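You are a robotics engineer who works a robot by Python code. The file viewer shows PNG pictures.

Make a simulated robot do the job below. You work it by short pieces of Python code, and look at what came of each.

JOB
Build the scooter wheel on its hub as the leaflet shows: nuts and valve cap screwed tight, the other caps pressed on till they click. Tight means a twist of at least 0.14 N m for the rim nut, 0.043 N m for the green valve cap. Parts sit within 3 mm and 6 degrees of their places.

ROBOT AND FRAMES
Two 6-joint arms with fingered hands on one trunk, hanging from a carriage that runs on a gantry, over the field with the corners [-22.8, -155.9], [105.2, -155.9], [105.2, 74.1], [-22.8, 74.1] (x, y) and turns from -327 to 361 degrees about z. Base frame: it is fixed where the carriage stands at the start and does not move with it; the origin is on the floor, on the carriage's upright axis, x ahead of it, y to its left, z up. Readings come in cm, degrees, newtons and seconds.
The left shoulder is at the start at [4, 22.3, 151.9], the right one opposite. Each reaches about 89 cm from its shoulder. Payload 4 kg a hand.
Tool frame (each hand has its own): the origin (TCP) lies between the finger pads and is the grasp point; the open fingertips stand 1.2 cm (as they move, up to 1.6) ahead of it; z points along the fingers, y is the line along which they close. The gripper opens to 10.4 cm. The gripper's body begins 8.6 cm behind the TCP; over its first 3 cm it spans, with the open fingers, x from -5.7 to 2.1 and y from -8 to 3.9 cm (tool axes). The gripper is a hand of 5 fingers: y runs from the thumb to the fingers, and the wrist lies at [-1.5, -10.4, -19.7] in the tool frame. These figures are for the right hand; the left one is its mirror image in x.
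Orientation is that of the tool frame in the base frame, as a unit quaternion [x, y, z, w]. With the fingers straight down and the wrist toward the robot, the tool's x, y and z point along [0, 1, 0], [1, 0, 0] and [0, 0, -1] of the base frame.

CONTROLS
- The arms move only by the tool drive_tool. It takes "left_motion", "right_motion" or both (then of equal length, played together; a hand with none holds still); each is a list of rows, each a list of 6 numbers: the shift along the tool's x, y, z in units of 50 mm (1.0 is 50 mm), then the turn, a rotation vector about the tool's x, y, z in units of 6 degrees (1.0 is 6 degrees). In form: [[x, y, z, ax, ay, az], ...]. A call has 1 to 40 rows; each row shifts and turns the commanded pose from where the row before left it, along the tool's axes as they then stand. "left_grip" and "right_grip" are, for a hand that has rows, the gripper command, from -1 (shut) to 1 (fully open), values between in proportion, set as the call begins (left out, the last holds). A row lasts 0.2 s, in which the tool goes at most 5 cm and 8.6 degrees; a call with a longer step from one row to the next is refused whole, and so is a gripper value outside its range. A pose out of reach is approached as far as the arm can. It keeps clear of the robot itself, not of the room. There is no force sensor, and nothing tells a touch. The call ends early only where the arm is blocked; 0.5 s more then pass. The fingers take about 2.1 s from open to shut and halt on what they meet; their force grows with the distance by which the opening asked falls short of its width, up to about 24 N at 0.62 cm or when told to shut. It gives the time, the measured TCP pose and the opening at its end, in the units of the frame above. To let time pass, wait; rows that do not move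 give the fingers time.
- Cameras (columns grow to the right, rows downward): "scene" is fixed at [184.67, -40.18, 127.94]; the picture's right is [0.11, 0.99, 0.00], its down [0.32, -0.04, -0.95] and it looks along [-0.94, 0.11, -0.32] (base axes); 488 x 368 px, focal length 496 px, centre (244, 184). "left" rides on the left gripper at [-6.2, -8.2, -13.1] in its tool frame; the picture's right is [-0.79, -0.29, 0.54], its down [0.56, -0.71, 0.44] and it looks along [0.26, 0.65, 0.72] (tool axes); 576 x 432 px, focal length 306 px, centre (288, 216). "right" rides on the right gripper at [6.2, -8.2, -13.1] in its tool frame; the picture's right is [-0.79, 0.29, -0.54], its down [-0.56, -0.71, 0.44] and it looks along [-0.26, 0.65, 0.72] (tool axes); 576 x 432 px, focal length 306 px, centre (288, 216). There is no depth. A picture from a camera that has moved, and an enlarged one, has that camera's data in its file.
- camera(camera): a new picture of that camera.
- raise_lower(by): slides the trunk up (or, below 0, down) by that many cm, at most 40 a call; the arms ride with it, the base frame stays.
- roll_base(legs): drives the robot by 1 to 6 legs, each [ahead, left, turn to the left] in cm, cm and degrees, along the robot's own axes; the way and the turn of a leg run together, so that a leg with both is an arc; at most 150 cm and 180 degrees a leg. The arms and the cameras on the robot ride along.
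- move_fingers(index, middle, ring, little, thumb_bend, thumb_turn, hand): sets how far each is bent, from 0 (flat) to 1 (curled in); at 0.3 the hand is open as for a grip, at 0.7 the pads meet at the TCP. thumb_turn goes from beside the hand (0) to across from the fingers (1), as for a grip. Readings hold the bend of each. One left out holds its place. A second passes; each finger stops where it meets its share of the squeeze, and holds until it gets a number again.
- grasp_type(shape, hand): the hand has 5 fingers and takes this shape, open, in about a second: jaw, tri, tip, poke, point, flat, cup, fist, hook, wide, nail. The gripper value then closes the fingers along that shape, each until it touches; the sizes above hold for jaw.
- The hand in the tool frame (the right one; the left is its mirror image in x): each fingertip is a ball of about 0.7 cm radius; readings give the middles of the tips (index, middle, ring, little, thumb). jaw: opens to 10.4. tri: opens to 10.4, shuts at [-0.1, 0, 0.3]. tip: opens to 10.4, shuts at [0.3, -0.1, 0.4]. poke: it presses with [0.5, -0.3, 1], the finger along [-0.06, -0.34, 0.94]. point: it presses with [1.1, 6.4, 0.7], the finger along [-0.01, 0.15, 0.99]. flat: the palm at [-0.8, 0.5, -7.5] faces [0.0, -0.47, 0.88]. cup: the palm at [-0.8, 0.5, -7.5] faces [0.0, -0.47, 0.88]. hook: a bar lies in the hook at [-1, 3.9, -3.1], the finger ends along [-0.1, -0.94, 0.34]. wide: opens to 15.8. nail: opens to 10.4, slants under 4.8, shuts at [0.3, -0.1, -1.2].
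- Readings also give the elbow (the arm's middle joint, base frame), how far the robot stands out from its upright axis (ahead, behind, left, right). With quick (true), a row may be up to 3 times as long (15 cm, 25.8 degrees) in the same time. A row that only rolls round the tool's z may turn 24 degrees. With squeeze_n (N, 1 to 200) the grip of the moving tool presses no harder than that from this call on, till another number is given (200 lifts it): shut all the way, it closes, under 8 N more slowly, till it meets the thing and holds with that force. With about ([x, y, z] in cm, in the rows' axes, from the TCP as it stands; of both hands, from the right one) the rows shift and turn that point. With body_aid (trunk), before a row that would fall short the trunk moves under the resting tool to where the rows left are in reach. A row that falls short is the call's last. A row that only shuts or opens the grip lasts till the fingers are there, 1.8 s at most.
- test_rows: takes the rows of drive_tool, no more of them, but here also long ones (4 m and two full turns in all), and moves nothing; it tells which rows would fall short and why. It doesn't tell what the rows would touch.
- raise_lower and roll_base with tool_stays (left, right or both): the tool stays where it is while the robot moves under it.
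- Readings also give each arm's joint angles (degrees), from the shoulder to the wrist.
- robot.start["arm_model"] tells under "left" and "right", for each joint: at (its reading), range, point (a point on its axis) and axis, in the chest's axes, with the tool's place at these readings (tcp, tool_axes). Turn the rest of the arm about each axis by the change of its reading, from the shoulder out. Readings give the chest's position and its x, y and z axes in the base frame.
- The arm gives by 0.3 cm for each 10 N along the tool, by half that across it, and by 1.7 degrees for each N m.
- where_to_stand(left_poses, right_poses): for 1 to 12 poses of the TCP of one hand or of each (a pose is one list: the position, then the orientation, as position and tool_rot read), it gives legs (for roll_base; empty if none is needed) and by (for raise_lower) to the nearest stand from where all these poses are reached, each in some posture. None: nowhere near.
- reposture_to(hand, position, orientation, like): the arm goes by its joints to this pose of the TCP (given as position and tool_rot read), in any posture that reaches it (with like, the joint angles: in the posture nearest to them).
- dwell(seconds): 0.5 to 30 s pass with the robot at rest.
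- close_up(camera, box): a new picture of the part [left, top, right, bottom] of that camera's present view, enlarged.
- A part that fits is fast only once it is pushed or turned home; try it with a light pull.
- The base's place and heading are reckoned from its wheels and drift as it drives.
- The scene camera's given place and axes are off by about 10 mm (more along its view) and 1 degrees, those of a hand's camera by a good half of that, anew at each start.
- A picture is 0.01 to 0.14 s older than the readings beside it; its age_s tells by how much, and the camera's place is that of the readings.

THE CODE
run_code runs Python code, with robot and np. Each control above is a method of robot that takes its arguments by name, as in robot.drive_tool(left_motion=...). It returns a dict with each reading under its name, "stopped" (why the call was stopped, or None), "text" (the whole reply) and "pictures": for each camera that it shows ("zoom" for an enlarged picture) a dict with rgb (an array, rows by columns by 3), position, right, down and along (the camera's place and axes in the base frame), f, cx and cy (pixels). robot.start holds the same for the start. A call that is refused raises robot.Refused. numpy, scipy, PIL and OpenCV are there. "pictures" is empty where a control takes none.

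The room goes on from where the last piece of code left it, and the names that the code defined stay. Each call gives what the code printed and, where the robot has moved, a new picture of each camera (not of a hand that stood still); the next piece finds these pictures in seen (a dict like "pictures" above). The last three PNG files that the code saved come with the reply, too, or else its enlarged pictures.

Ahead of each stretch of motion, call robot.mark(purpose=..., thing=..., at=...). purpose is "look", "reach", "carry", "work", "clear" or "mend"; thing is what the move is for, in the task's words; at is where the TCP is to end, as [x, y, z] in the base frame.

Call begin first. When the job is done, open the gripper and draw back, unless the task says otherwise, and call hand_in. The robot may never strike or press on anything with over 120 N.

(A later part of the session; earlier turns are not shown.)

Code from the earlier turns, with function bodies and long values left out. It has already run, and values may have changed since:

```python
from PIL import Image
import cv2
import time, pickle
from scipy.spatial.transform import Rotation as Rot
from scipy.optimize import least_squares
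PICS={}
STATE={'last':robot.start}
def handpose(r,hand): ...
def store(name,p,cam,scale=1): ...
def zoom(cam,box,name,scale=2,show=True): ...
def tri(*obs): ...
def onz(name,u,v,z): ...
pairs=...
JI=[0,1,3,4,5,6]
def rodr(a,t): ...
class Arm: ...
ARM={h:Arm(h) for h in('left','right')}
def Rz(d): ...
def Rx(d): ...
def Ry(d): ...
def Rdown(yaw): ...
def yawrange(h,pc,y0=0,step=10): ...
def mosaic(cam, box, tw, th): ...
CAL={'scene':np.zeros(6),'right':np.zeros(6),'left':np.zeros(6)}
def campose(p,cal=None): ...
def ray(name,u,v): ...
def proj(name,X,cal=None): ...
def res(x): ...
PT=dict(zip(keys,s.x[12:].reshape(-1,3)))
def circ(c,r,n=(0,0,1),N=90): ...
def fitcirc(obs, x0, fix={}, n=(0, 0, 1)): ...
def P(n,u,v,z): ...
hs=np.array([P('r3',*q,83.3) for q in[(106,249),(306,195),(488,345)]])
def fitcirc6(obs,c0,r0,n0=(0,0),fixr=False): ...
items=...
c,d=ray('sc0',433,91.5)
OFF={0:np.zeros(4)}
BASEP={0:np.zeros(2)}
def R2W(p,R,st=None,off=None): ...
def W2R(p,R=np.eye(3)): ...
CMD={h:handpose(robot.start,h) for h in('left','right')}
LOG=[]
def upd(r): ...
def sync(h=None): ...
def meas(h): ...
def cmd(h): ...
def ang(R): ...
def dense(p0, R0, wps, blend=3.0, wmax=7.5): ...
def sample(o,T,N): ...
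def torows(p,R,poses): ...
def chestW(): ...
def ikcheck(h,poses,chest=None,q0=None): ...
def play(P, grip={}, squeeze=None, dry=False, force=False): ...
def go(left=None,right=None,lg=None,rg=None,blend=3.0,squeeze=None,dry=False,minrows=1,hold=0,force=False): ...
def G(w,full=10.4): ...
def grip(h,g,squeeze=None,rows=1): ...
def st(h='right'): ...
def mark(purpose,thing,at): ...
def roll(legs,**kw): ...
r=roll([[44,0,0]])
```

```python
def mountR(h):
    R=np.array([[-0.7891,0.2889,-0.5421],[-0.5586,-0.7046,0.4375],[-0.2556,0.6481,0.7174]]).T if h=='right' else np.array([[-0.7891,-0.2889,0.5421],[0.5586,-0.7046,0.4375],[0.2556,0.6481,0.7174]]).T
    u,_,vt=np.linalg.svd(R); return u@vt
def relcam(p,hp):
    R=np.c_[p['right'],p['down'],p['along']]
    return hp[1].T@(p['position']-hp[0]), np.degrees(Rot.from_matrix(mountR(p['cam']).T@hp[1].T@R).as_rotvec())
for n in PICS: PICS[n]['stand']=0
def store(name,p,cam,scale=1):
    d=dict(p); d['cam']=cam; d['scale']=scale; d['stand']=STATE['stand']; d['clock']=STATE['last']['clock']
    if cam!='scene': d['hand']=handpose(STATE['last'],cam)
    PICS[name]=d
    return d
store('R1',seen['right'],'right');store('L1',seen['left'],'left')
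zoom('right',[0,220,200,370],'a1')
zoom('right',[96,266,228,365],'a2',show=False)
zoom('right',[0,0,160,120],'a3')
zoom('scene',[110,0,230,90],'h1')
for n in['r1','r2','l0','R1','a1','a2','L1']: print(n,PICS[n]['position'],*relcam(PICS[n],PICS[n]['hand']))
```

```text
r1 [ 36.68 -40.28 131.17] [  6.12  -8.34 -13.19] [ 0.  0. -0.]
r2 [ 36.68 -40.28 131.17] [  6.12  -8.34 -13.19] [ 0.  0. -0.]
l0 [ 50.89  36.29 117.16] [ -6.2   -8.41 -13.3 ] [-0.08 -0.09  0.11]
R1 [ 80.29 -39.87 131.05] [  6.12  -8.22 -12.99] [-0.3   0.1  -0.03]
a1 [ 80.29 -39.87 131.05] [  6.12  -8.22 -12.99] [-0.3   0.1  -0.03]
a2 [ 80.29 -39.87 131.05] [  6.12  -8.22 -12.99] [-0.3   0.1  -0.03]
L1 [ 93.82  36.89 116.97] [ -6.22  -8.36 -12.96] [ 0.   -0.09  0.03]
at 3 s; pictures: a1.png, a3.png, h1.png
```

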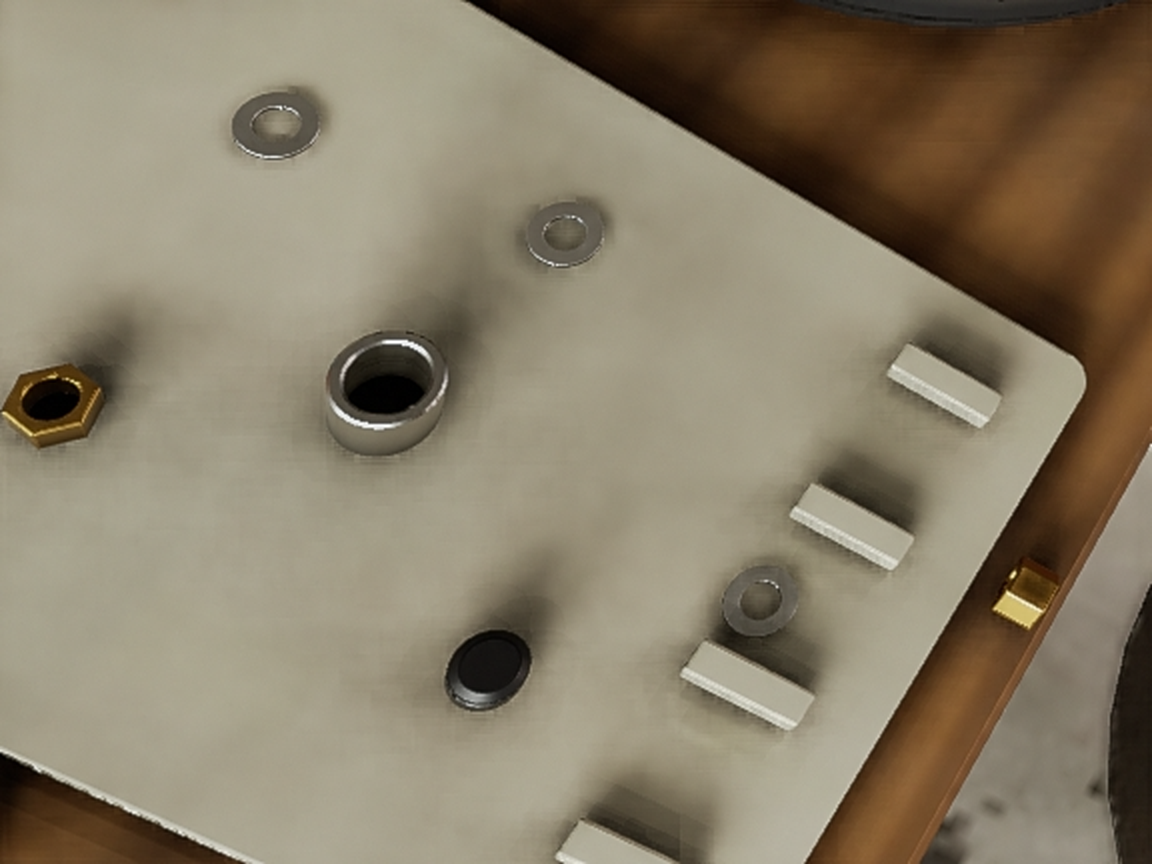

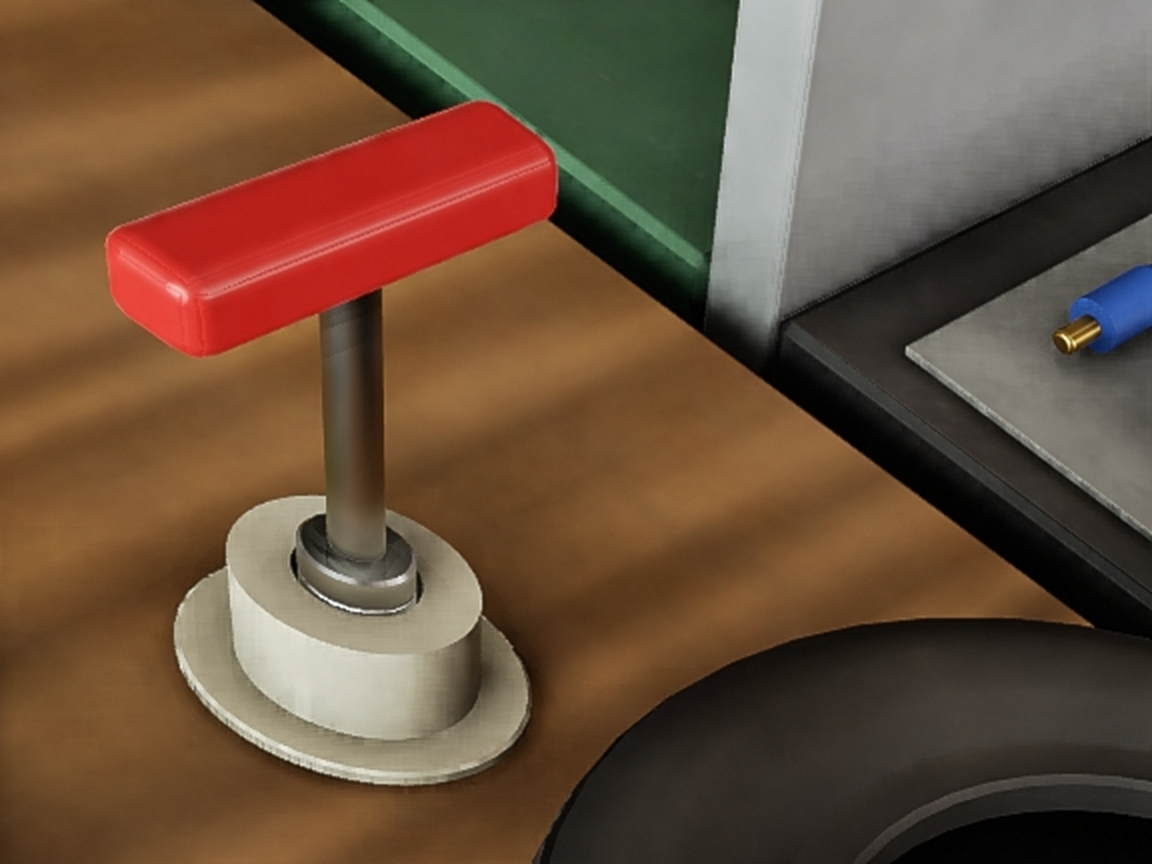

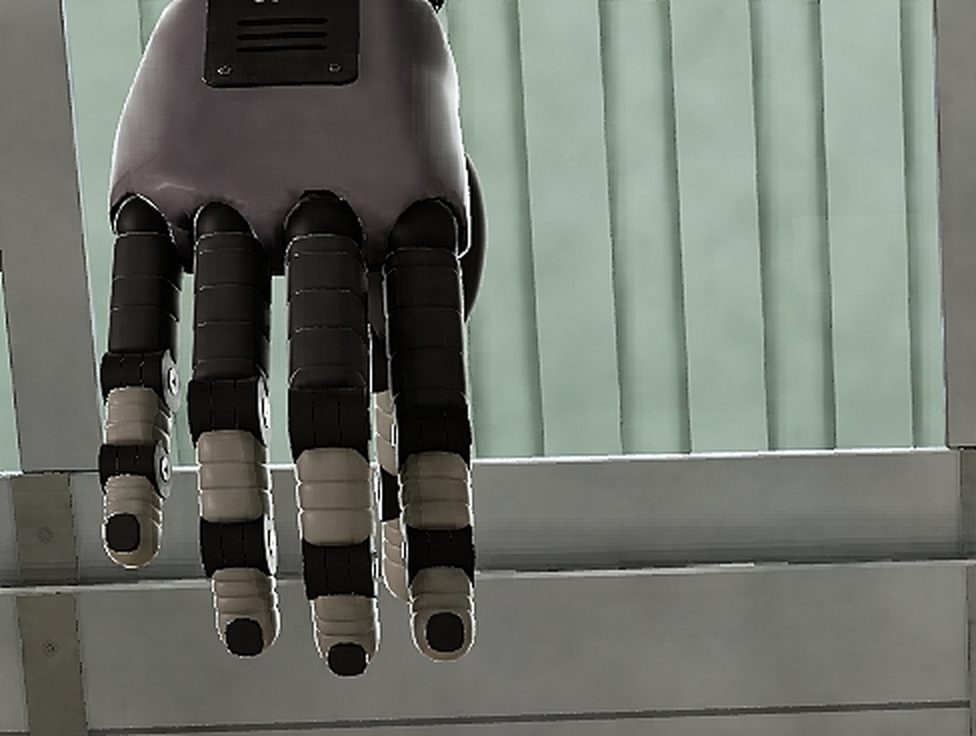

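```python
MOUNT={'right':np.array([6.2,-8.2,-13.1]),'left':np.array([-6.2,-8.2,-13.1])}
VIEW={}   # (cam,clock)-> 6 corrections
for n in PICS: PICS[n].setdefault('clock',0.0)
def vkey(p): return (p['cam'],p['clock'])
def rv(d): return Rot.from_rotvec(np.radians(d)).as_matrix()
def nominal(p):
    if 'nom' not in p:
        R=np.c_[p['right'],p['down'],p['along']]; u,_,vt=np.linalg.svd(R); R=u@vt; c=np.array(p['position'])
        if p['cam']!='scene':
            hp,hR=p['hand']; c2=hp+hR@MOUNT[p['cam']]; R2=hR@mountR(p['cam'])
            c=(c+c2)/2; R=R@Rot.from_rotvec(Rot.from_matrix(R.T@R2).as_rotvec()/2).as_matrix()
        p['nom']=(c,R)
    return p['nom']
def campose(p,cal=None,off=None,vc=None):
    c,R=nominal(p); cal=CAL[p['cam']] if cal is None else cal
    if p['cam']!='scene':
        c,R=R2W(c,R,p['stand'],off)
        vc=VIEW.get(vkey(p),np.zeros(6)) if vc is None else vc
        c=c+vc[:3]; R=rv(vc[3:])@R
    return c+R@cal[:3], R@rv(cal[3:])
def handW(name):
    # hand pose in the world that goes with a (corrected) picture
    p=PICS[name]; c,R=campose(p,cal=np.zeros(6)); H=R@mountR(p['cam']).T
    return c-H@MOUNT[p['cam']],H
OBS={k:list(v) for k,v in pairs.items() if k not in('bluec','redc','nut4')}
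def add(pic,**kw):
    for k,(u,v) in kw.items(): OBS.setdefault(k,[]); OBS[k]=[o for o in OBS[k] if o[0]!=pic]+[(pic,u,v)]
LEVEL=[['studA','studB','studC','studD'],['nut1','nut2'],['cap1','cap2','cap3'],['washer2','washer3','washer4']]
def BA(verbose=True):
    ks=[k for k in OBS if len({vkey(PICS[o[0]]) if PICS[o[0]]['cam']!='scene' else 's' for o in OBS[k]})>=2]
    pics=sorted({o[0] for k in ks for o in OBS[k]}); views=sorted({vkey(PICS[n]) for n in pics if PICS[n]['cam']!='scene'})
    sts=sorted({PICS[n]['stand'] for n in pics if PICS[n]['cam']!='scene'}-{0}); cams=['scene','right','left']
    X0=np.array([PT[k] if k in PT else tri(*OBS[k])[0] for k in ks])
    x0=np.r_[np.concatenate([CAL[c] for c in cams]),np.array([OFF[s] for s in sts]).ravel(),np.array([VIEW.get(v,np.zeros(6)) for v in views]).ravel(),X0.ravel()]
    i1=18;i2=i1+4*len(sts);i3=i2+6*len(views)
    ob={n:(np.array([i for i,k in enumerate(ks) for o in OBS[k] if o[0]==n]),np.array([o[1:] for k in ks for o in OBS[k] if o[0]==n],float)) for n in pics}
    cache={}
    def rs(x,detail=False):
        X=x[i3:].reshape(-1,3); r=[]
        for n in pics:
            p=PICS[n]; ci=cams.index(p['cam']); cal=x[6*ci:6*ci+6]; off=np.zeros(4);vc=np.zeros(6)
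            if ci:
                if p['stand']: j=sts.index(p['stand']); off=x[i1+4*j:i1+4*j+4]
                j=views.index(vkey(p)); vc=x[i2+6*j:i2+6*j+6]
            key=(n,cal.tobytes(),off.tobytes(),vc.tobytes())
            if key not in cache: cache[key]=campose(p,cal,off,vc)
            c,R=cache[key]
            Y=(X[ob[n][0]]-c)@R; uv=(p['f']*Y[:,:2]/Y[:,2:]+[p['cx'],p['cy']])*p['scale']
            e=(uv-ob[n][1])/np.maximum(1.5,0.012*p['f']*p['scale']/Y[:,2:]); r.append(e.ravel())
            if detail:
                for i,q in zip(ob[n][0],e):
                    if np.abs(q).max()>2.5: print('  big',n,ks[i],q)
        for g in LEVEL:
            z=np.array([X[ks.index(k),2] for k in g if k in ks])
            if len(z)>1:r.append((z-z.mean())/0.02)
        r.append(x[:18]/np.array([.6,.6,1.2,.6,.6,.6]+[.35]*12))
        r.append((x[i1:i2].reshape(-1,4)/[3,3,.02,2]).ravel()); r.append((x[i2:i3].reshape(-1,6)/[.06,.06,.06,.1,.1,.1]).ravel())
        return np.concatenate(r)
    s=least_squares(rs,x0,max_nfev=12); x=s.x; rs(x,True)
    sd=np.sqrt(np.diag(np.linalg.inv(s.jac.T@s.jac)))
    for i,c in enumerate(cams): CAL[c]=x[6*i:6*i+6]
    for j,t in enumerate(sts): OFF[t]=x[i1+4*j:i1+4*j+4]
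    for j,v in enumerate(views): VIEW[v]=x[i2+6*j:i2+6*j+6]
    PT.update(dict(zip(ks,x[i3:].reshape(-1,3))))
    if verbose:
        print('rms',np.sqrt(np.mean(s.fun**2)))
        for i,c in enumerate(cams): print(c,CAL[c],'+-',sd[6*i:6*i+6])
        for j,t in list(enumerate(sts))[-2:]: print('stand',t,OFF[t],'+-',sd[i1+4*j:i1+4*j+4])
        for v in sorted(views,key=lambda v:v[1])[-4:]: print(v,VIEW[v])
add('a1',washer3=(276,125),washer4=(565,234),washer2=(760,600),spacer=(388,379),nut3=(52,398),cap4=(490,662),rib1=(580,820),rib2=(708,641),rib3=(813,484),rib4=(908,344),rib2b=(815,697),rib3b=(914,540),rib4b=(1001,398))
add('r5',washer4=(268,48),washer2=(538,470),spacer=(181,76),cap4=(304,410),rib1=(413,598),rib2=(501,473),rib3=(580,358),rib4=(652,251),rib2b=(621,566),rib3b=(696,450),rib4b=(765,339))
add('r2',washer3=(581,333))
add('s5',rib1=(726,143),rib2=(732,290),rib3=(738,452),rib4=(744,622),rib2b=(478,308),rib3b=(474,470),rib4b=(471,641),washer2=(682,402))
add('a3',wstand=(355,574)); add('s3',wstand=(512,500)); add('r4',wstand=(200,43))
LEVEL.append(['rib1','rib2','rib3','rib4','rib2b','rib3b','rib4b'])
t=time.time();BA();print(time.time()-t)
for k in PT: print(k,PT[k])
```

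```text
rms 0.48259500009208145
scene [-0.15 -0.35 -0.54 -0.26 -0.53  0.93] +- [0.5  0.43 1.03 0.12 0.2  0.14]
right [-0.11  0.03  0.08 -0.03 -0.08 -0.05] +- [0.33 0.34 0.33 0.16 0.17 0.2 ]
left [-0. -0. -0. -0. -0.  0.] +- [0.35 0.35 0.35 0.35 0.35 0.35]
stand 1 [ 0.01  0.42 -0.   -0.21] +- [0.36 0.22 0.02 0.16]
('right', 0.0) [-0.    0.   -0.    0.07 -0.01  0.01]
('right', 2.7) [ 0.    0.   -0.   -0.06  0.01 -0.  ]
0.7005455493927002
hubtop [ 65.83 -31.59  92.21]
studA [ 69.02 -28.35  91.21]
studB [ 62.56 -28.38  91.21]
studC [ 62.56 -34.87  91.21]
studD [ 68.98 -34.84  91.21]
nut1 [ 71.13 -44.27  83.8 ]
nut2 [ 79.86 -26.66  83.8 ]
nut3 [ 87.57 -27.91  84.82]
nut4 [ 93.3  -47.02  83.8 ]
cap1 [ 72.65 -22.06  83.93]
cap2 [ 80.53 -31.76  83.94]
cap3 [ 77.47 -41.37  83.94]
cap4 [ 86.77 -37.63  84.89]
spacer [ 90.34 -32.59  86.26]
orange [ 65.98 -21.9   84.4 ]
bolt1 [ 65.84 -38.04  83.96]
washer1 [ 63.49 -34.56  83.68]
washer2 [ 90.44 -41.58  83.79]
valve [85.26 -6.   86.  ]
green [107.17  -5.88  83.98]
bluec [97.62 -6.37 84.99]
redc [79.54 -5.61 83.4 ]
washer3 [ 94.46 -26.78  83.79]
washer4 [ 95.47 -33.    83.79]
rib1 [ 85.04 -41.    84.4 ]
rib2 [ 89.06 -41.02  84.42]
rib3 [ 93.04 -41.01  84.4 ]
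rib4 [ 97.02 -41.01  84.4 ]
rib2b [ 89.04 -43.75  84.4 ]
rib3b [ 93.02 -43.76  84.38]
rib4b [ 97.02 -43.75  84.4 ]
wstand [115.15 -10.14  85.58]
at 3 s; pictures: none, as the robot has not moved
```

```python
def tcp_for(point,R,local): return np.array(point)-R@np.array(local)
R=Rdown(-90)
sp=PT['spacer']
mark('reach','spacer',tcp_for(sp+[0,0,-.35],R,[.3,-.1,.4]))
upd(robot.grasp_type(shape='tip',hand='right')); st()
go(right=[(tcp_for(sp+[0,0,3.5],R,[.3,-.1,.4]),R,4.5)],rg=G(3.6)); st()
```

```text
right t 3.6 pos [ 88.37 -45.53 118.05] err [-0.07  0.09 -0.01] roterr [0. 0. 0.] w 9.92 bend [0.32, 0.9, 0.92, 0.92, 0.3, 0.98] 
  tips [[1.1, 5.73, 0.32], [-1.01, -0.46, -4.2], [-2.55, -0.81, -5.11], [-4.16, -1.0, -5.64], [0.03, -5.88, 0.17]] q [-19.4, 72.7, 0.0, 119.8, 43.5, -50.1, 38.2]
right t 6.9 pos [ 90.11 -32.65  90.19] err [0.08 0.04 0.03] roterr [-0.11  0.23 -0.33] w 3.48 bend [0.57, 0.93, 0.95, 0.96, 0.57, 1.0] 
  tips [[0.86, 2.43, 0.32], [-1.05, -0.37, -4.7], [-2.57, -0.75, -5.47], [-4.18, -1.04, -6.18], [-0.05, -2.72, 0.27]] q [14.9, -4.5, 0.0, 55.1, -43.0, -76.4, 104.7]
at 7 s; pictures: scene, right
```

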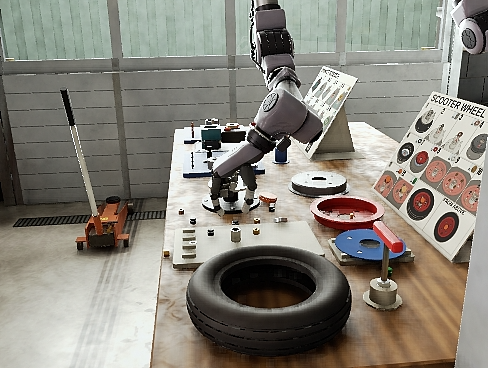

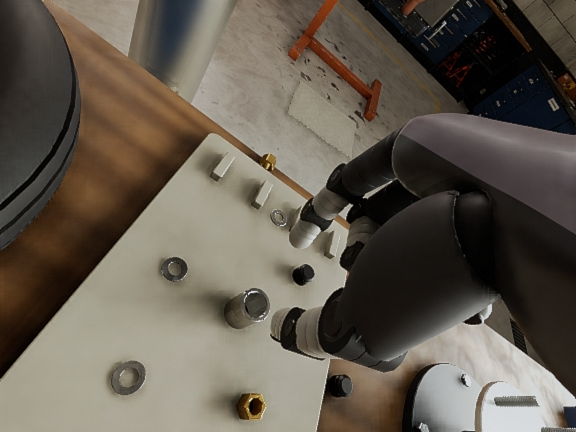

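```python
def tipsW(h='right',pic=None):
    p,R=handW(pic) if pic else meas(h)
    return p+np.array(STATE['last'][h+'_fingertips'])@R.T
def draw(name,curves=[],pts=[],balls=[],out=None,col=(0,255,0)):
    p=PICS[name]; s=p['scale']
    im=np.array(Image.fromarray(p['rgb']).resize((p['rgb'].shape[1]*s,p['rgb'].shape[0]*s),Image.LANCZOS))
    for C in curves:
        uv=proj(name,np.array(C))-.5; cv2.polylines(im,[np.int32(np.clip(uv,-3000,3000)*16)],False,col,1,cv2.LINE_AA,4)
    for X in pts:
        u,v=proj(name,X)-.5
        if abs(u)<3000 and abs(v)<3000: cv2.drawMarker(im,(int(round(u)),int(round(v))),(255,0,255),cv2.MARKER_CROSS,12,1)
    for X in balls:
        c,R=campose(p); uv=proj(name,circ(X,.7,X-c))-.5; cv2.polylines(im,[np.int32(np.clip(uv,-3000,3000)*16)],False,(0,255,255),1,cv2.LINE_AA,4)
    Image.fromarray(im).save((out or name)+'.png')
zoom('right',[90,130,490,430],'b1')
zoom('scene',[190,165,272,227],'b2')
zoom('scene',[185,100,335,213],'b3')
draw('b2',balls=tipsW())
```

```text
at 7 s; pictures: b1.png, b3.png, b2.png
```

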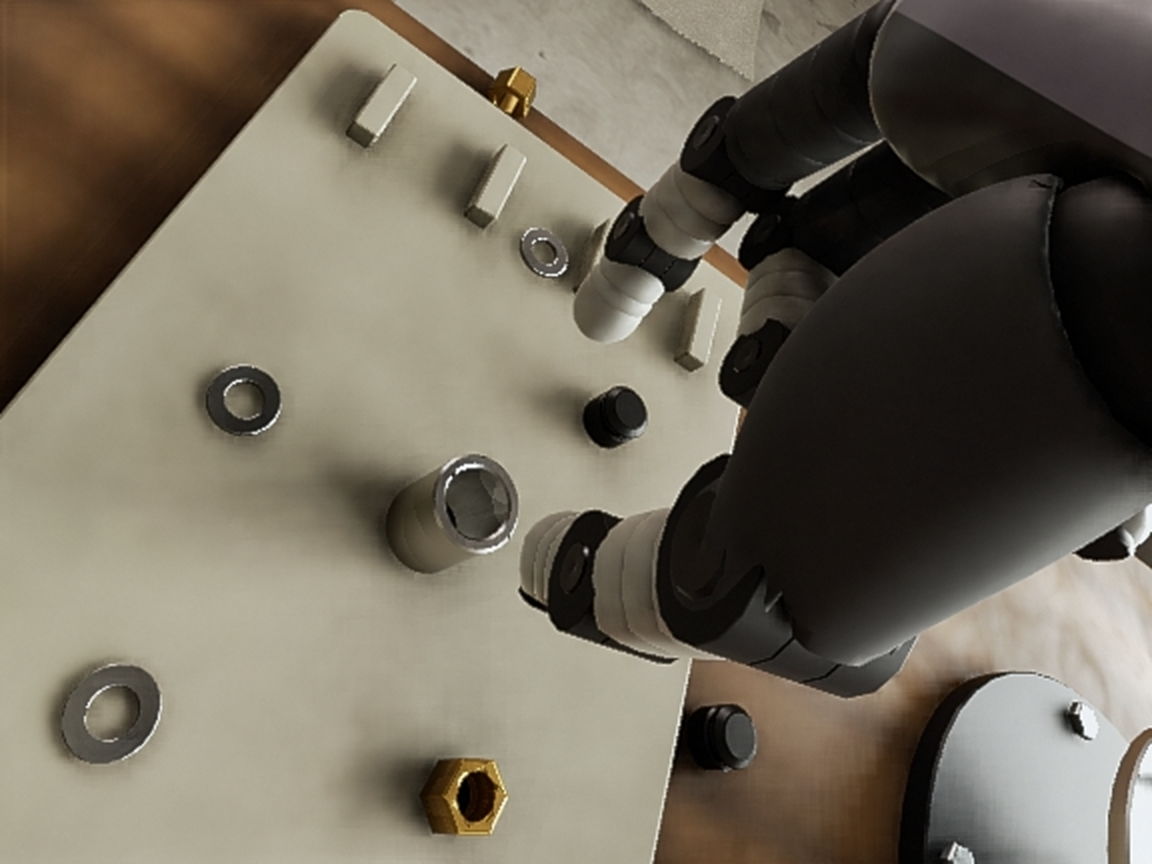

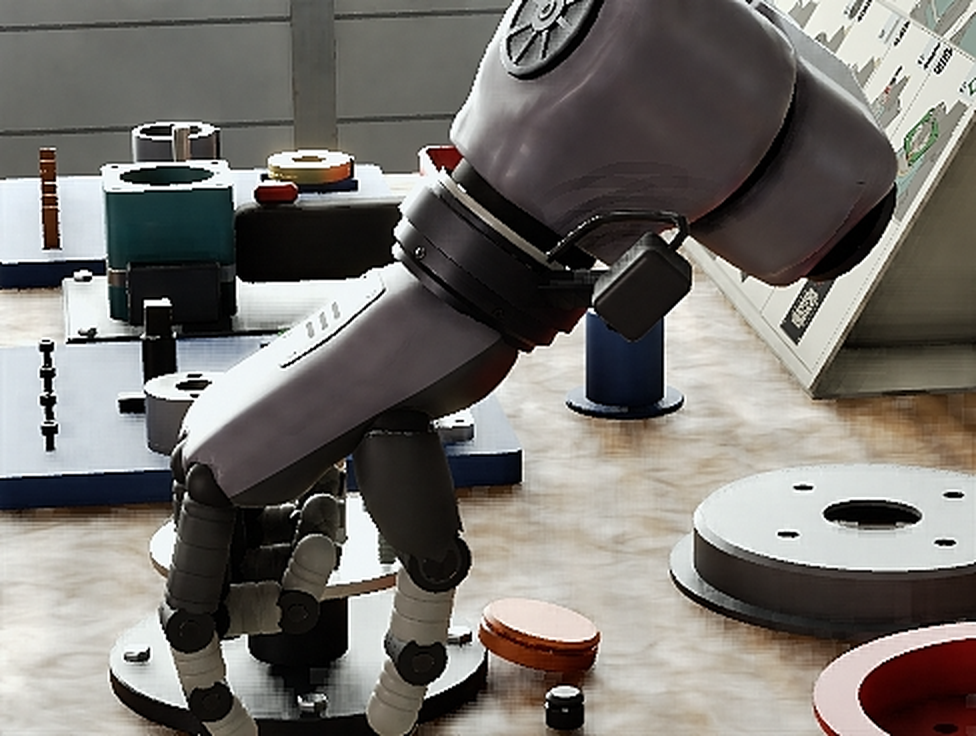

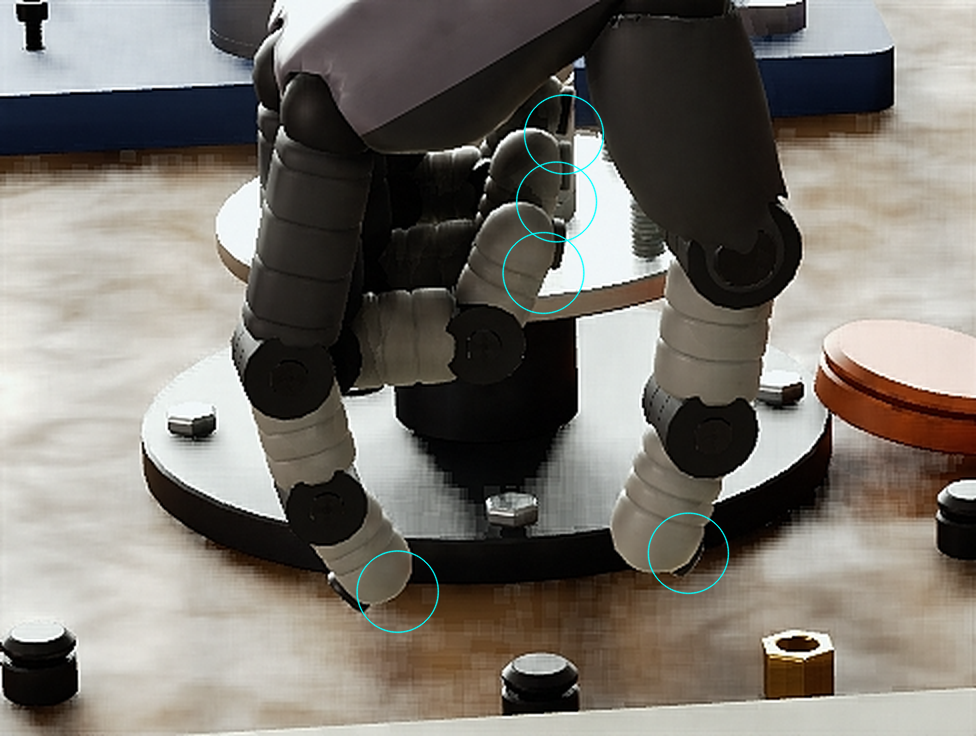

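```python
TIPOBS=[]  # (handpic, local xyz, [(pic,u,v)])
def BA(verbose=True):
    ks=[k for k in OBS if len({vkey(PICS[o[0]]) if PICS[o[0]]['cam']!='scene' else 's' for o in OBS[k]})>=2]
    pics=sorted({o[0] for k in ks for o in OBS[k]}); views=sorted({vkey(PICS[n]) for n in pics if PICS[n]['cam']!='scene'})
    sts=sorted({PICS[n]['stand'] for n in pics if PICS[n]['cam']!='scene'}-{0}); cams=['scene','right','left']
    X0=np.array([PT[k] if k in PT else tri(*OBS[k])[0] for k in ks])
    x0=np.r_[np.concatenate([CAL[c] for c in cams]),np.array([OFF[s] for s in sts]).ravel(),np.array([VIEW.get(v,np.zeros(6)) for v in views]).ravel(),X0.ravel()]
    i1=18;i2=i1+4*len(sts);i3=i2+6*len(views)
    ob={n:(np.array([i for i,k in enumerate(ks) for o in OBS[k] if o[0]==n]),np.array([o[1:] for k in ks for o in OBS[k] if o[0]==n],float)) for n in pics}
    cache={}
    def pose(x,n,nocal=False):
        p=PICS[n]; ci=cams.index(p['cam']); cal=np.zeros(6) if nocal else x[6*ci:6*ci+6]; off=np.zeros(4);vc=np.zeros(6)
        if ci:
            if p['stand']: j=sts.index(p['stand']); off=x[i1+4*j:i1+4*j+4]
            j=views.index(vkey(p)); vc=x[i2+6*j:i2+6*j+6]
        key=(n,cal.tobytes(),off.tobytes(),vc.tobytes())
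        if key not in cache: cache[key]=campose(p,cal,off,vc)
        return cache[key]
    def rs(x,detail=False):
        X=x[i3:].reshape(-1,3); r=[]
        for n in pics:
            p=PICS[n]; c,R=pose(x,n)
            Y=(X[ob[n][0]]-c)@R; uv=(p['f']*Y[:,:2]/Y[:,2:]+[p['cx'],p['cy']])*p['scale']
            e=(uv-ob[n][1])/np.maximum(1.5,0.012*p['f']*p['scale']/Y[:,2:]); r.append(e.ravel())
            if detail:
                for i,q in zip(ob[n][0],e):
                    if np.abs(q).max()>2.5: print('  big',n,ks[i],q)
        for hp,loc,oo in TIPOBS:
            c,R=pose(x,hp,True); h=PICS[hp]['cam']; H=R@MR[h].T; Xw=c+H@(np.array(loc)-MOUNT[h])
            for n,u,v in oo:
                p=PICS[n]; c,R=pose(x,n); Y=(Xw-c)@R
                e=(Y[:2]-(np.array([u,v])/p['scale']-[p['cx'],p['cy']])/p['f']*Y[2])/0.07; r.append(e)
                if detail and np.abs(e).max()>1.5: print('  tip',n,loc,e*.07)
        for g in LEVEL:
            z=np.array([X[ks.index(k),2] for k in g if k in ks])
            if len(z)>1:r.append((z-z.mean())/0.02)
        r.append(x[:18]/np.array([.6,.6,1.2,.6,.6,.6]+[.35]*12))
        r.append((x[i1:i2].reshape(-1,4)/[3,3,.02,2]).ravel()); r.append((x[i2:i3].reshape(-1,6)/[.06,.06,.06,.1,.1,.1]).ravel())
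        return np.concatenate(r)
    s=least_squares(rs,x0,max_nfev=12); x=s.x; rs(x,True)
    sd=np.sqrt(np.diag(np.linalg.inv(s.jac.T@s.jac)))
    for i,c in enumerate(cams): CAL[c]=x[6*i:6*i+6]
    for j,t in enumerate(sts): OFF[t]=x[i1+4*j:i1+4*j+4]
    for j,v in enumerate(views): VIEW[v]=x[i2+6*j:i2+6*j+6]
    PT.update(dict(zip(ks,x[i3:].reshape(-1,3))))
    if verbose:
        print('rms',np.sqrt(np.mean(s.fun**2)))
        for i,c in enumerate(cams): print(c,CAL[c],'+-',sd[6*i:6*i+6])
        for j,t in list(enumerate(sts))[-2:]: print('stand',t,OFF[t],'+-',sd[i1+4*j:i1+4*j+4])
        for v in sorted(views,key=lambda v:v[1])[-4:]: print(v,VIEW[v])
MR={h:mountR(h) for h in('left','right')}
add('b1',washer3=(112,713),washer4=(244,400),washer2=(544,252),spacer=(477,504),nut3=(477,796),cap4=(627,410),cap2=(738,737),bolt1=(1087,720),rib3=(487,214),rib4=(367,134))
OBS['rib3']=[o for o in OBS['rib3'] if o[0]!='b1'];OBS['rib4']=[o for o in OBS['rib4'] if o[0]!='b1']
add('b1',rib3b=(508,145),rib4b=(397,64))
add('b2',bolt1=(191,411),cap2=(540,664),nut2=(797,644),cap3=(39,633))
T=STATE['last']['right_fingertips']
TIPOBS.append(('b1',T[0],[('b2',371,565),('b1',608,307)]))
TIPOBS.append(('b1',T[4],[('b2',655,528)]))
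BA()
for k in ['hubtop','studA','studC','spacer','washer3','washer4','nut1','cap1']: print(k,PT[k])
draw('b2',balls=tipsW(pic='b1')); draw('b1',balls=tipsW(pic='b1')[[0,4]])
```

```text
rms 0.5246519633218726
scene [-0.02 -0.03 -0.65 -0.3  -0.42  0.94] +- [0.46 0.2  0.44 0.1  0.19 0.12]
right [-0.66  0.13  0.2  -0.03 -0.11  0.14] +- [0.07 0.08 0.09 0.15 0.14 0.16]
left [ 0.  0.  0.  0.  0. -0.] +- [0.35 0.35 0.35 0.35 0.35 0.35]
stand 1 [ 0.04  0.22 -0.   -0.18] +- [0.2  0.19 0.02 0.13]
('right', 0.0) [-0.    0.    0.    0.02 -0.02  0.  ]
('right', 2.7) [ 0.02  0.02  0.01 -0.03 -0.02 -0.04]
('right', 6.9) [-0.02 -0.02 -0.01  0.01 -0.01  0.04]
hubtop [ 65.78 -31.22  91.76]
studA [ 68.99 -27.98  90.75]
studC [ 62.5  -34.5   90.75]
spacer [ 90.36 -32.26  85.78]
washer3 [ 94.49 -26.47  83.32]
washer4 [ 95.49 -32.69  83.33]
nut1 [ 71.07 -43.93  83.3 ]
cap1 [ 72.66 -21.67  83.45]
at 7 s; pictures: b2.png, b1.png
```

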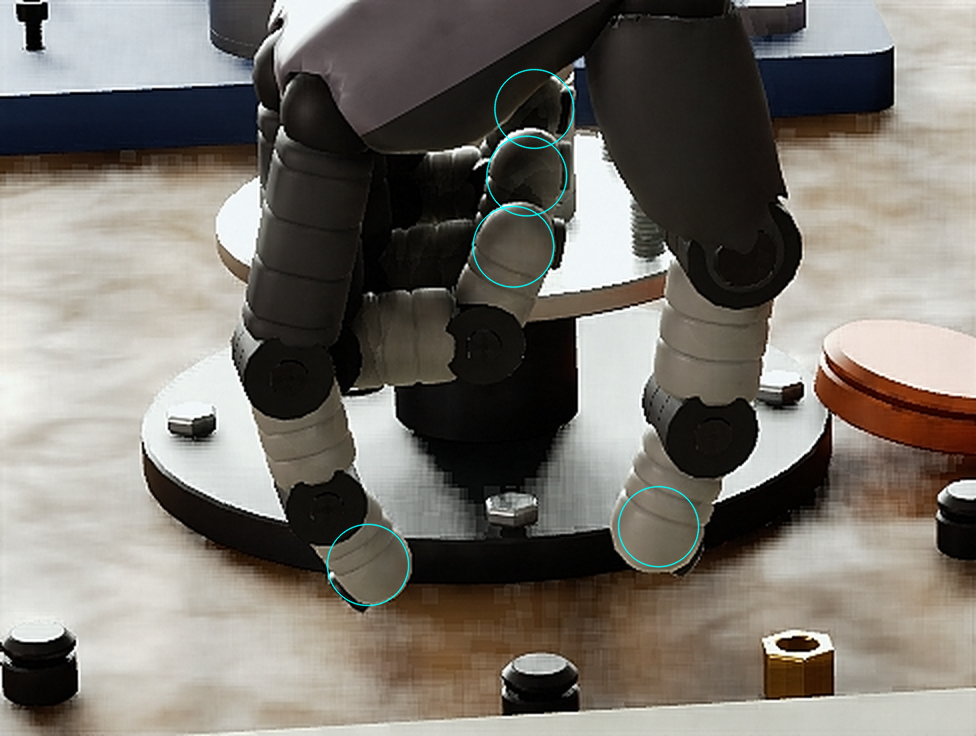

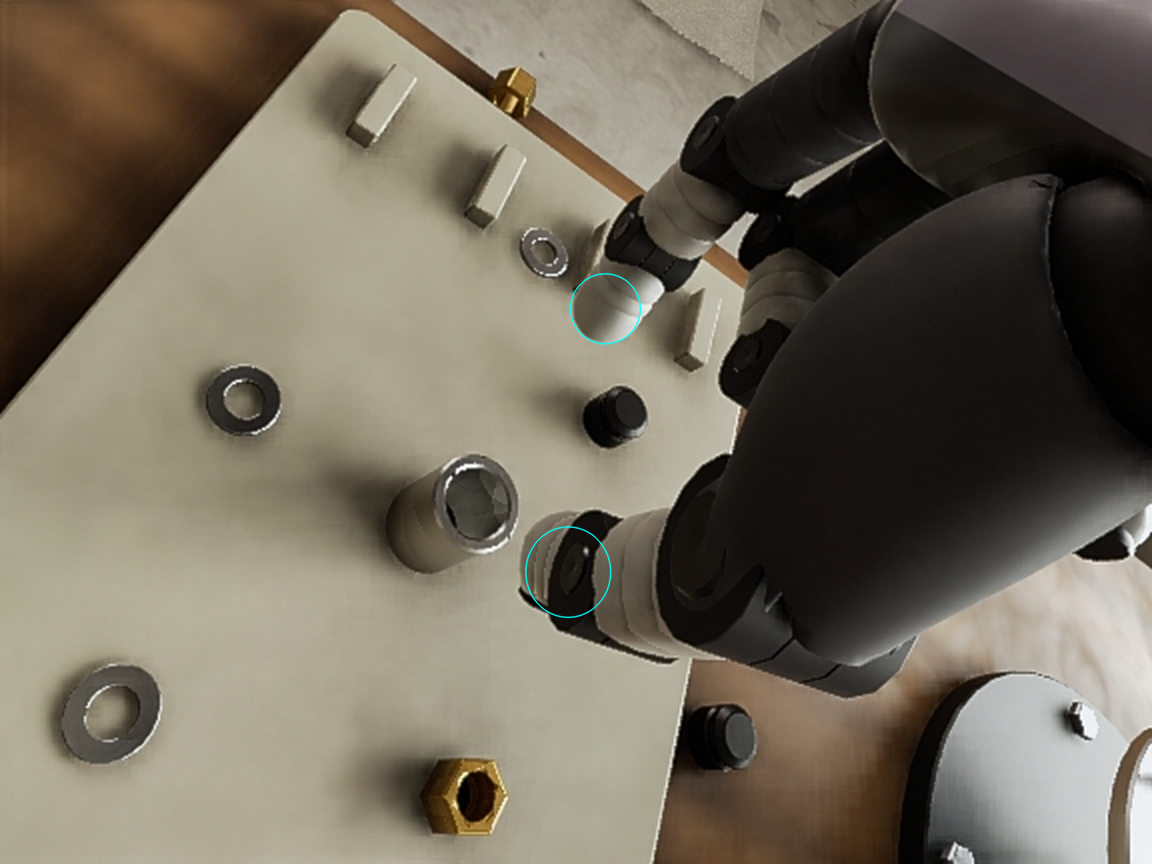

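```python
PC=np.array([.38,0,.32])
def resid(h,pic):
    # what the picture says the hand's pose is, less what was commanded
    return handW(pic)[0]-cmd(h)[0]
print(resid('right','b1'))
sp=PT['spacer']
go(right=[(tcp_for(sp+[0,0,-.45],R,PC),R,1.5)]); st()
grip('right',-1,squeeze=8); st()
zoom('right',[220,225,364,333],'c1')
zoom('scene',[195,195,277,257],'c2')
```

```text
[-0.04  0.04  0.09]
right t 8.1 pos [ 90.03 -32.33  85.65] err [ 0.05 -0.07  0.  ] roterr [-0.11  0.34 -0.29] w 3.48 bend [0.57, 0.93, 0.95, 0.96, 0.57, 1.0] 
  tips [[0.86, 2.43, 0.32], [-1.05, -0.37, -4.7], [-2.57, -0.75, -5.47], [-4.18, -1.04, -6.18], [-0.05, -2.72, 0.27]] q [19.0, -4.3, 0.0, 39.5, -45.3, -68.2, 113.1]
right t 9.8 pos [ 90.01 -32.3   85.64] err [ 0.03 -0.04 -0.01] roterr [-0.11  0.23 -0.29] w 1.6 bend [0.63, 0.97, 0.99, 0.99, 0.64, 1.0] 
  tips [[0.79, 1.53, 0.4], [-0.97, -0.42, -5.28], [-2.57, -0.79, -6.13], [-4.22, -1.03, -6.58], [-0.13, -1.37, 0.24]] q [19.0, -4.3, 0.0, 39.5, -45.2, -68.2, 113.1]
at 10 s; pictures: scene, right, c1.png, c2.png
```

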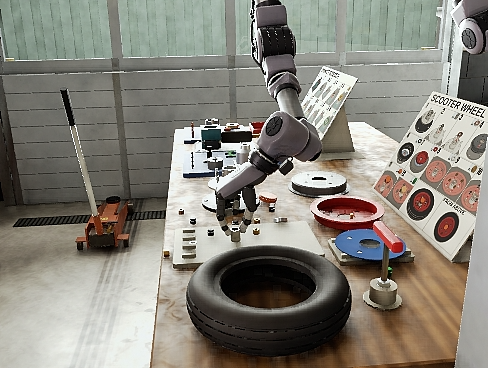

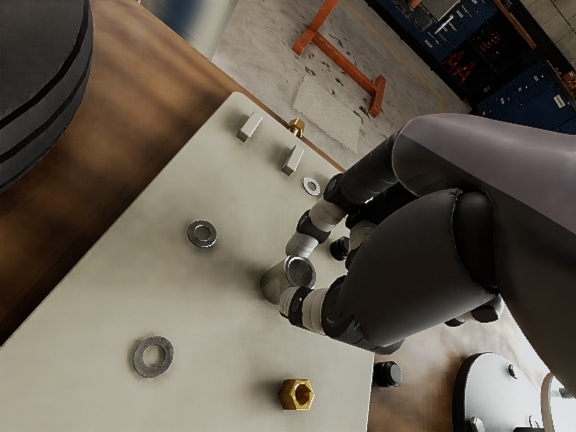

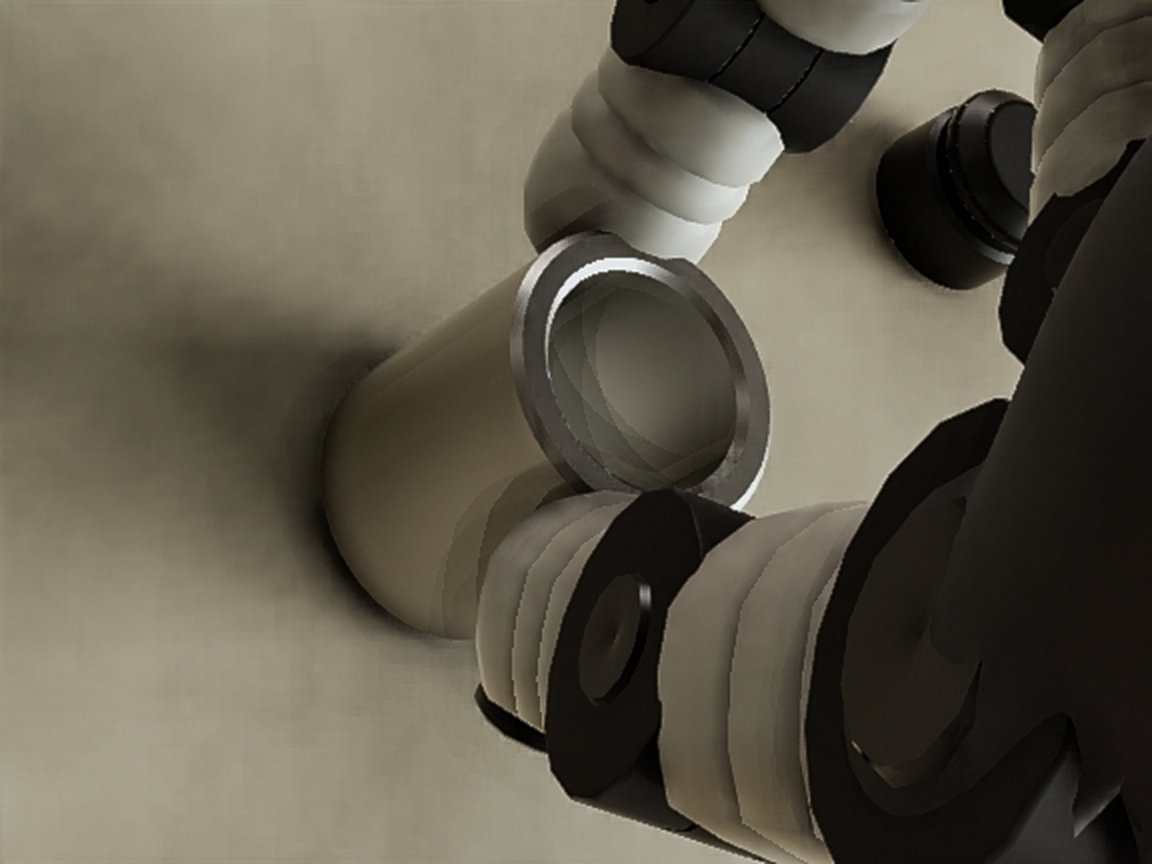

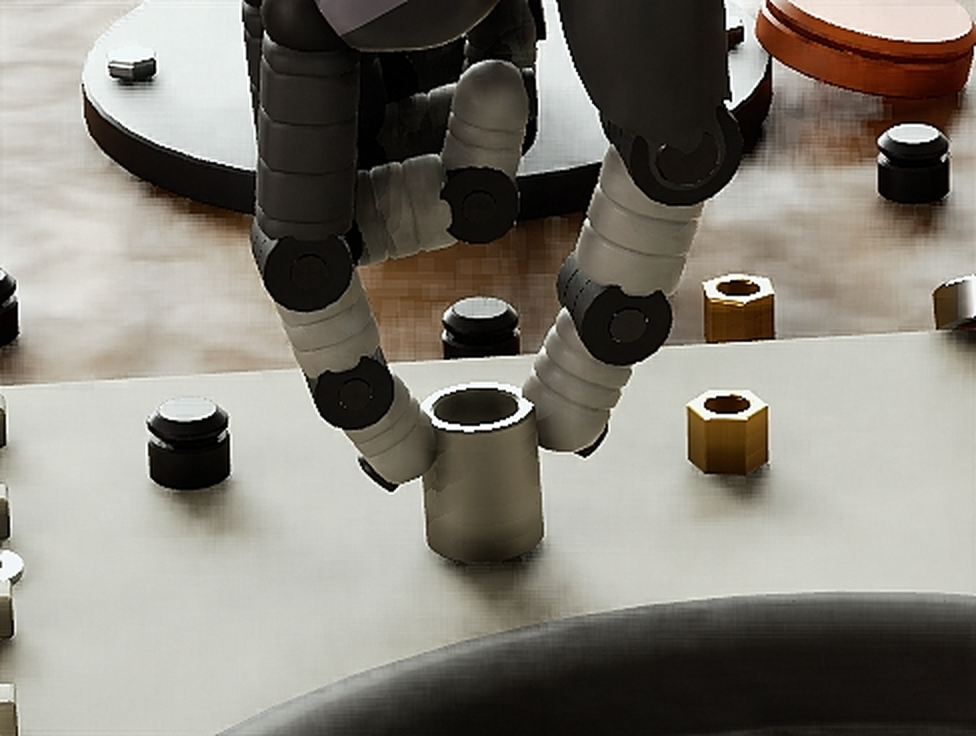

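```python
top,e=tri(('c1',640,385),('c2',479,406)); print(top,e)
p,H=handW('c1'); loc=H.T@(top-p); print('in hand',loc)
hub=PT['hubtop']
p0=cmd('right')[0]
tgt=tcp_for(hub+[0,0,2.6+.6],R,loc)
mark('carry','spacer',tgt-[0,0,2.2])
go(right=[(p0+[0,0,6],R,2.5),(np.r_[tgt[0]+8,tgt[1],tgt[2]+3],R,4.5),(tgt+[0,0,2.5],R,3),(tgt,R,1.5)],blend=[4,5,2]); st()
zoom('right',[180,210,396,372],'d1')
zoom('scene',[190,135,272,197],'d2')
```

```text
[ 90.37 -32.35  85.78] [0.01, 0.01]
in hand [ 0.41  0.03 -0.15]
right t 11.9 pos [ 71.81 -31.28  97.42] err [ 6.44 -0.08  2.62] roterr [-0.11  0.   -0.18] w 1.7 bend [0.64, 1.0, 1.0, 1.0, 0.64, 1.0] 
  tips [[0.79, 1.53, 0.4], [-1.06, -0.27, -5.89], [-2.7, -0.45, -6.6], [-4.24, -0.85, -7.1], [-0.13, -1.37, 0.24]] q [-18.1, -11.3, 0.0, 103.5, -48.0, -84.8, 91.2]
at 12 s; pictures: scene, right, d1.png, d2.png
```

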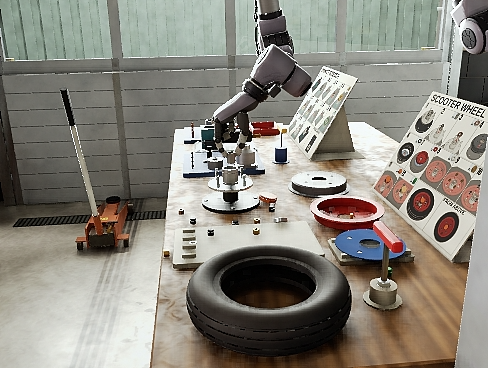

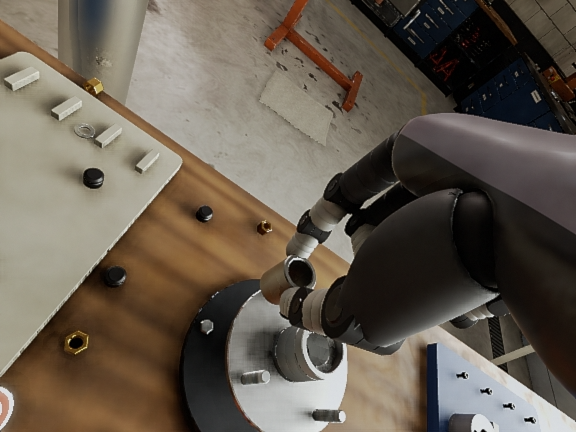

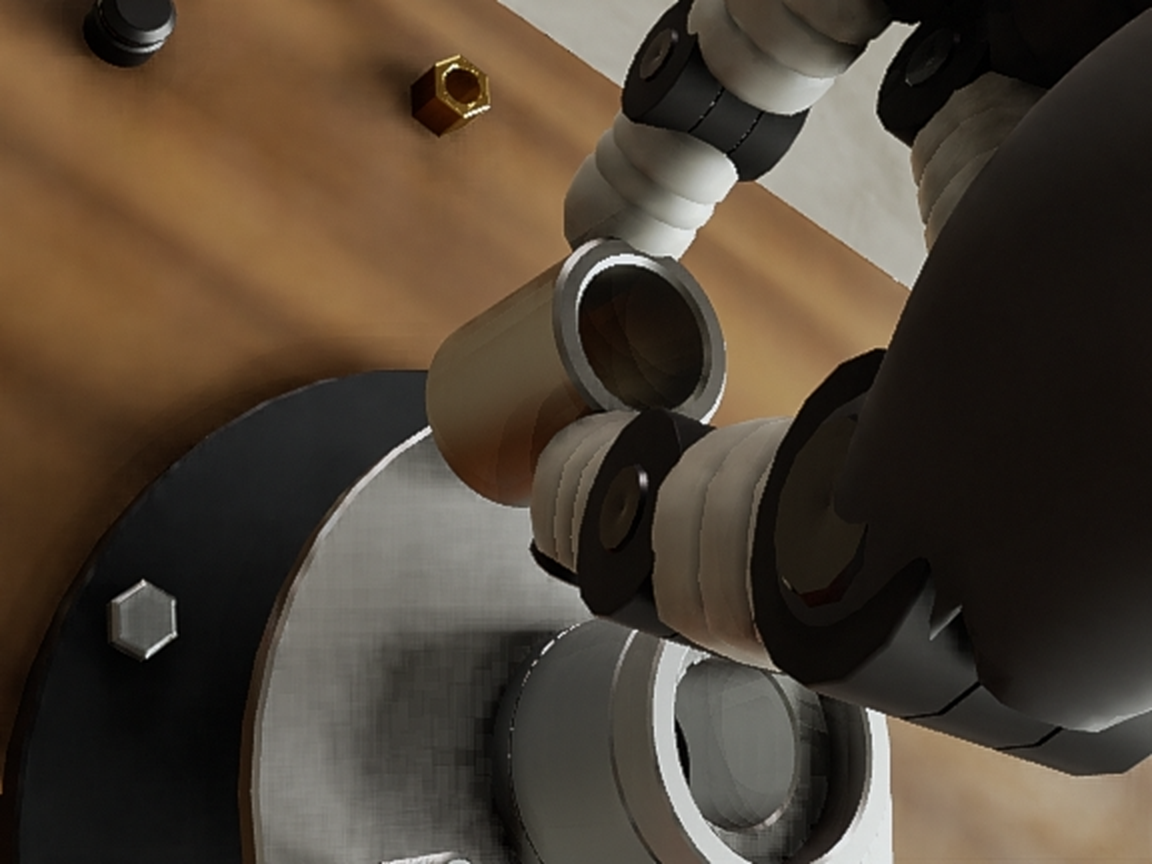

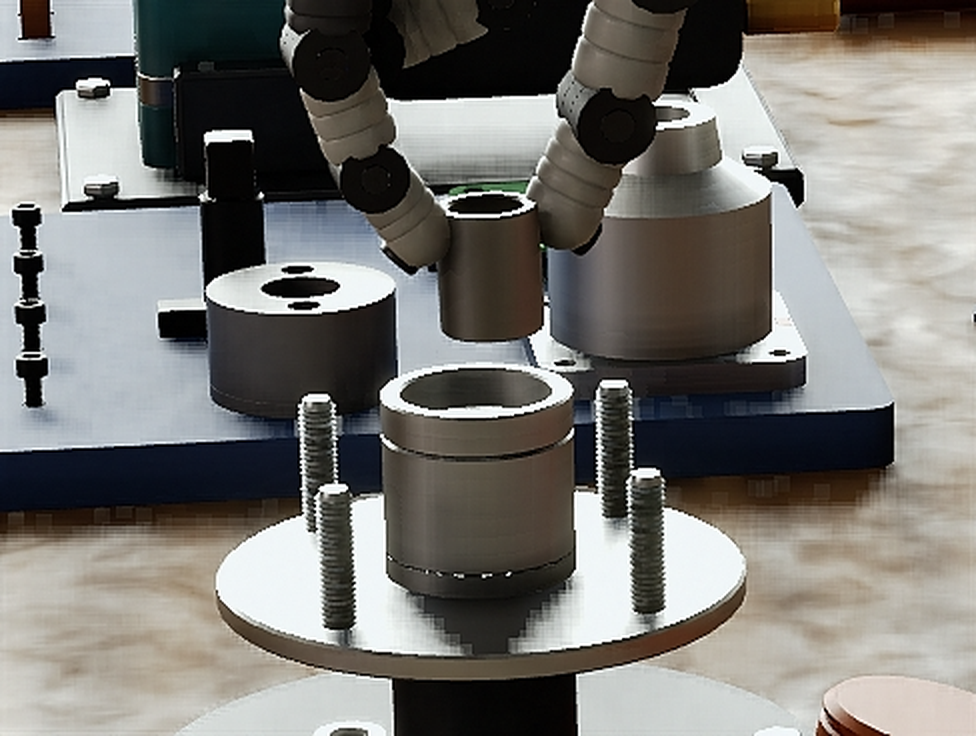

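```python
print(STATE['last']['text'][:900])
sync('right')
def test(h,wps,blend=3.0):
    o,T=dense(*cmd(h),wps,blend); N=min(40,int(np.ceil(T[-1])))
    r=robot.test_rows(**{h+'_motion':torows(*cmd(h),sample(o,T,N))})
    return r
for y in(-90,-60,-45,0):
    Ry_=Rdown(y); tg=tcp_for(hub+[0,0,3.2],Ry_,loc)
    r=test('right',[(tg+[0,0,2.5],Ry_,3),(tg,Ry_,1.5),(tg-[0,0,2.5],Ry_,1.5)]); print(y,r['text'][:500])
print(r.keys())
```

```text
clock: 11.9
left_position: [102.24, 43.15, 103.97]
left_tool_rot: [0.704, 0.71, 0.0, 0.0]
left_grip_width: 10.4
left_shape: jaw
left_bend: [0.3, 0.3, 0.3, 0.3, 0.3, 0.98]
left_fingertips: [[-1.03, 5.79, 0.28], [1.02, 5.84, 0.31], [3.09, 5.89, 0.02], [5.45, 5.4, -1.77], [-0.04, -5.91, 0.21]]
left_joint angles: [21.2, 20.0, 0.0, 75.4, 22.2, -60.5, -5.7]
left_elbow: [61.66, 34.47, 122.83]
right_position: [71.87, -31.41, 97.42]
right_tool_rot: [1.0, 0.0, 0.0, 0.001]
right_grip_width: 1.7
right_shape: tip
right_bend: [0.64, 1.0, 1.0, 1.0, 0.64, 1.0]
right_fingertips: [[0.79, 1.53, 0.4], [-1.06, -0.27, -5.89], [-2.7, -0.45, -6.6], [-4.24, -0.85, -7.1], [-0.13, -1.37, 0.24]]
right_joint angles: [-18.1, -11.3, 0.0, 103.5, -48.0, -84.8, 91.2]
right_elbow: [39.74, -15.39, 119.0]
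right hand out of reach, approached as far as the arm can: row 8 (row 8: the arm would meet the robot's body; short by 2
-90 right hand would fall short: row 1, 2, 3 (row 1: the arm would meet the robot's body; short by 1.0 cm and 0.0 degrees; another posture of the arm reaches the last pose; with body_aid the robot looks for a place from which the rows are in reach)
right fingertips at the last pose, as now bent (base frame): [[66.1, -32.7, 92.0], [64.4, -30.9, 98.3], [62.7, -30.8, 99.0], [61.1, -30.5, 99.4], [65.3, -29.8, 92.1]]
-60 right hand would fall short: row 1, 2, 3, 4, 5, 6, 7 (row 1: the arm would meet the robot's body; short by 0.5 cm and 2.0 degrees; another posture of the arm reaches the last pose; with body_aid the robot looks for a place from which the rows are in reach)
right fingertips at the last pose, as now bent (base frame): [[66.8, -32.4, 92.0], [64.4, -31.7, 98.3], [62.9, -32.4, 99.0], [61.3, -32.9, 99.4], [64.7, -30.3, 92.1]]
-45 right hand would fall short: row 1, 2, 3, 4, 5, 6, 7, 8, 9, 10 (row 1: the arm would meet the robot's body; short by 0.3 cm and 2.0 degrees; another posture of the arm reaches the last pose; with body_aid the robot looks for a place from which the rows are in reach)
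right fingertips at the last pose, as now bent (base frame): [[67.1, -32.1, 92.1], [64.6, -32.0, 98.4], [63.3, -33.1, 99.1], [61.9, -34.0, 99.5], [64.5, -30.6, 92.2]]
0 right hand would fall short: row 2, 3, 4, 5, 6, 7, 8, 9, 10, 11, 12, 13, 14, 15, 16, 17, 18 (row 2: the arm would meet the robot's body; short by 0.3 cm and 4.0 degrees; another posture of the arm reaches the last pose; with body_aid the robot looks for a place from which the rows are in reach)
right fingertips at the last pose, as now bent (base frame): [[67.3, -31.0, 92.0], [65.5, -32.7, 98.3], [65.3, -34.4, 99.0], [65.0, -36.0, 99.4], [64.4, -31.8, 92.1]]
dict_keys(['stopped', 'text', 'right hand would fall short', 'right fingertips at the last pose, as now bent (base frame)', 'pictures'])
at 12 s; pictures: scene
```

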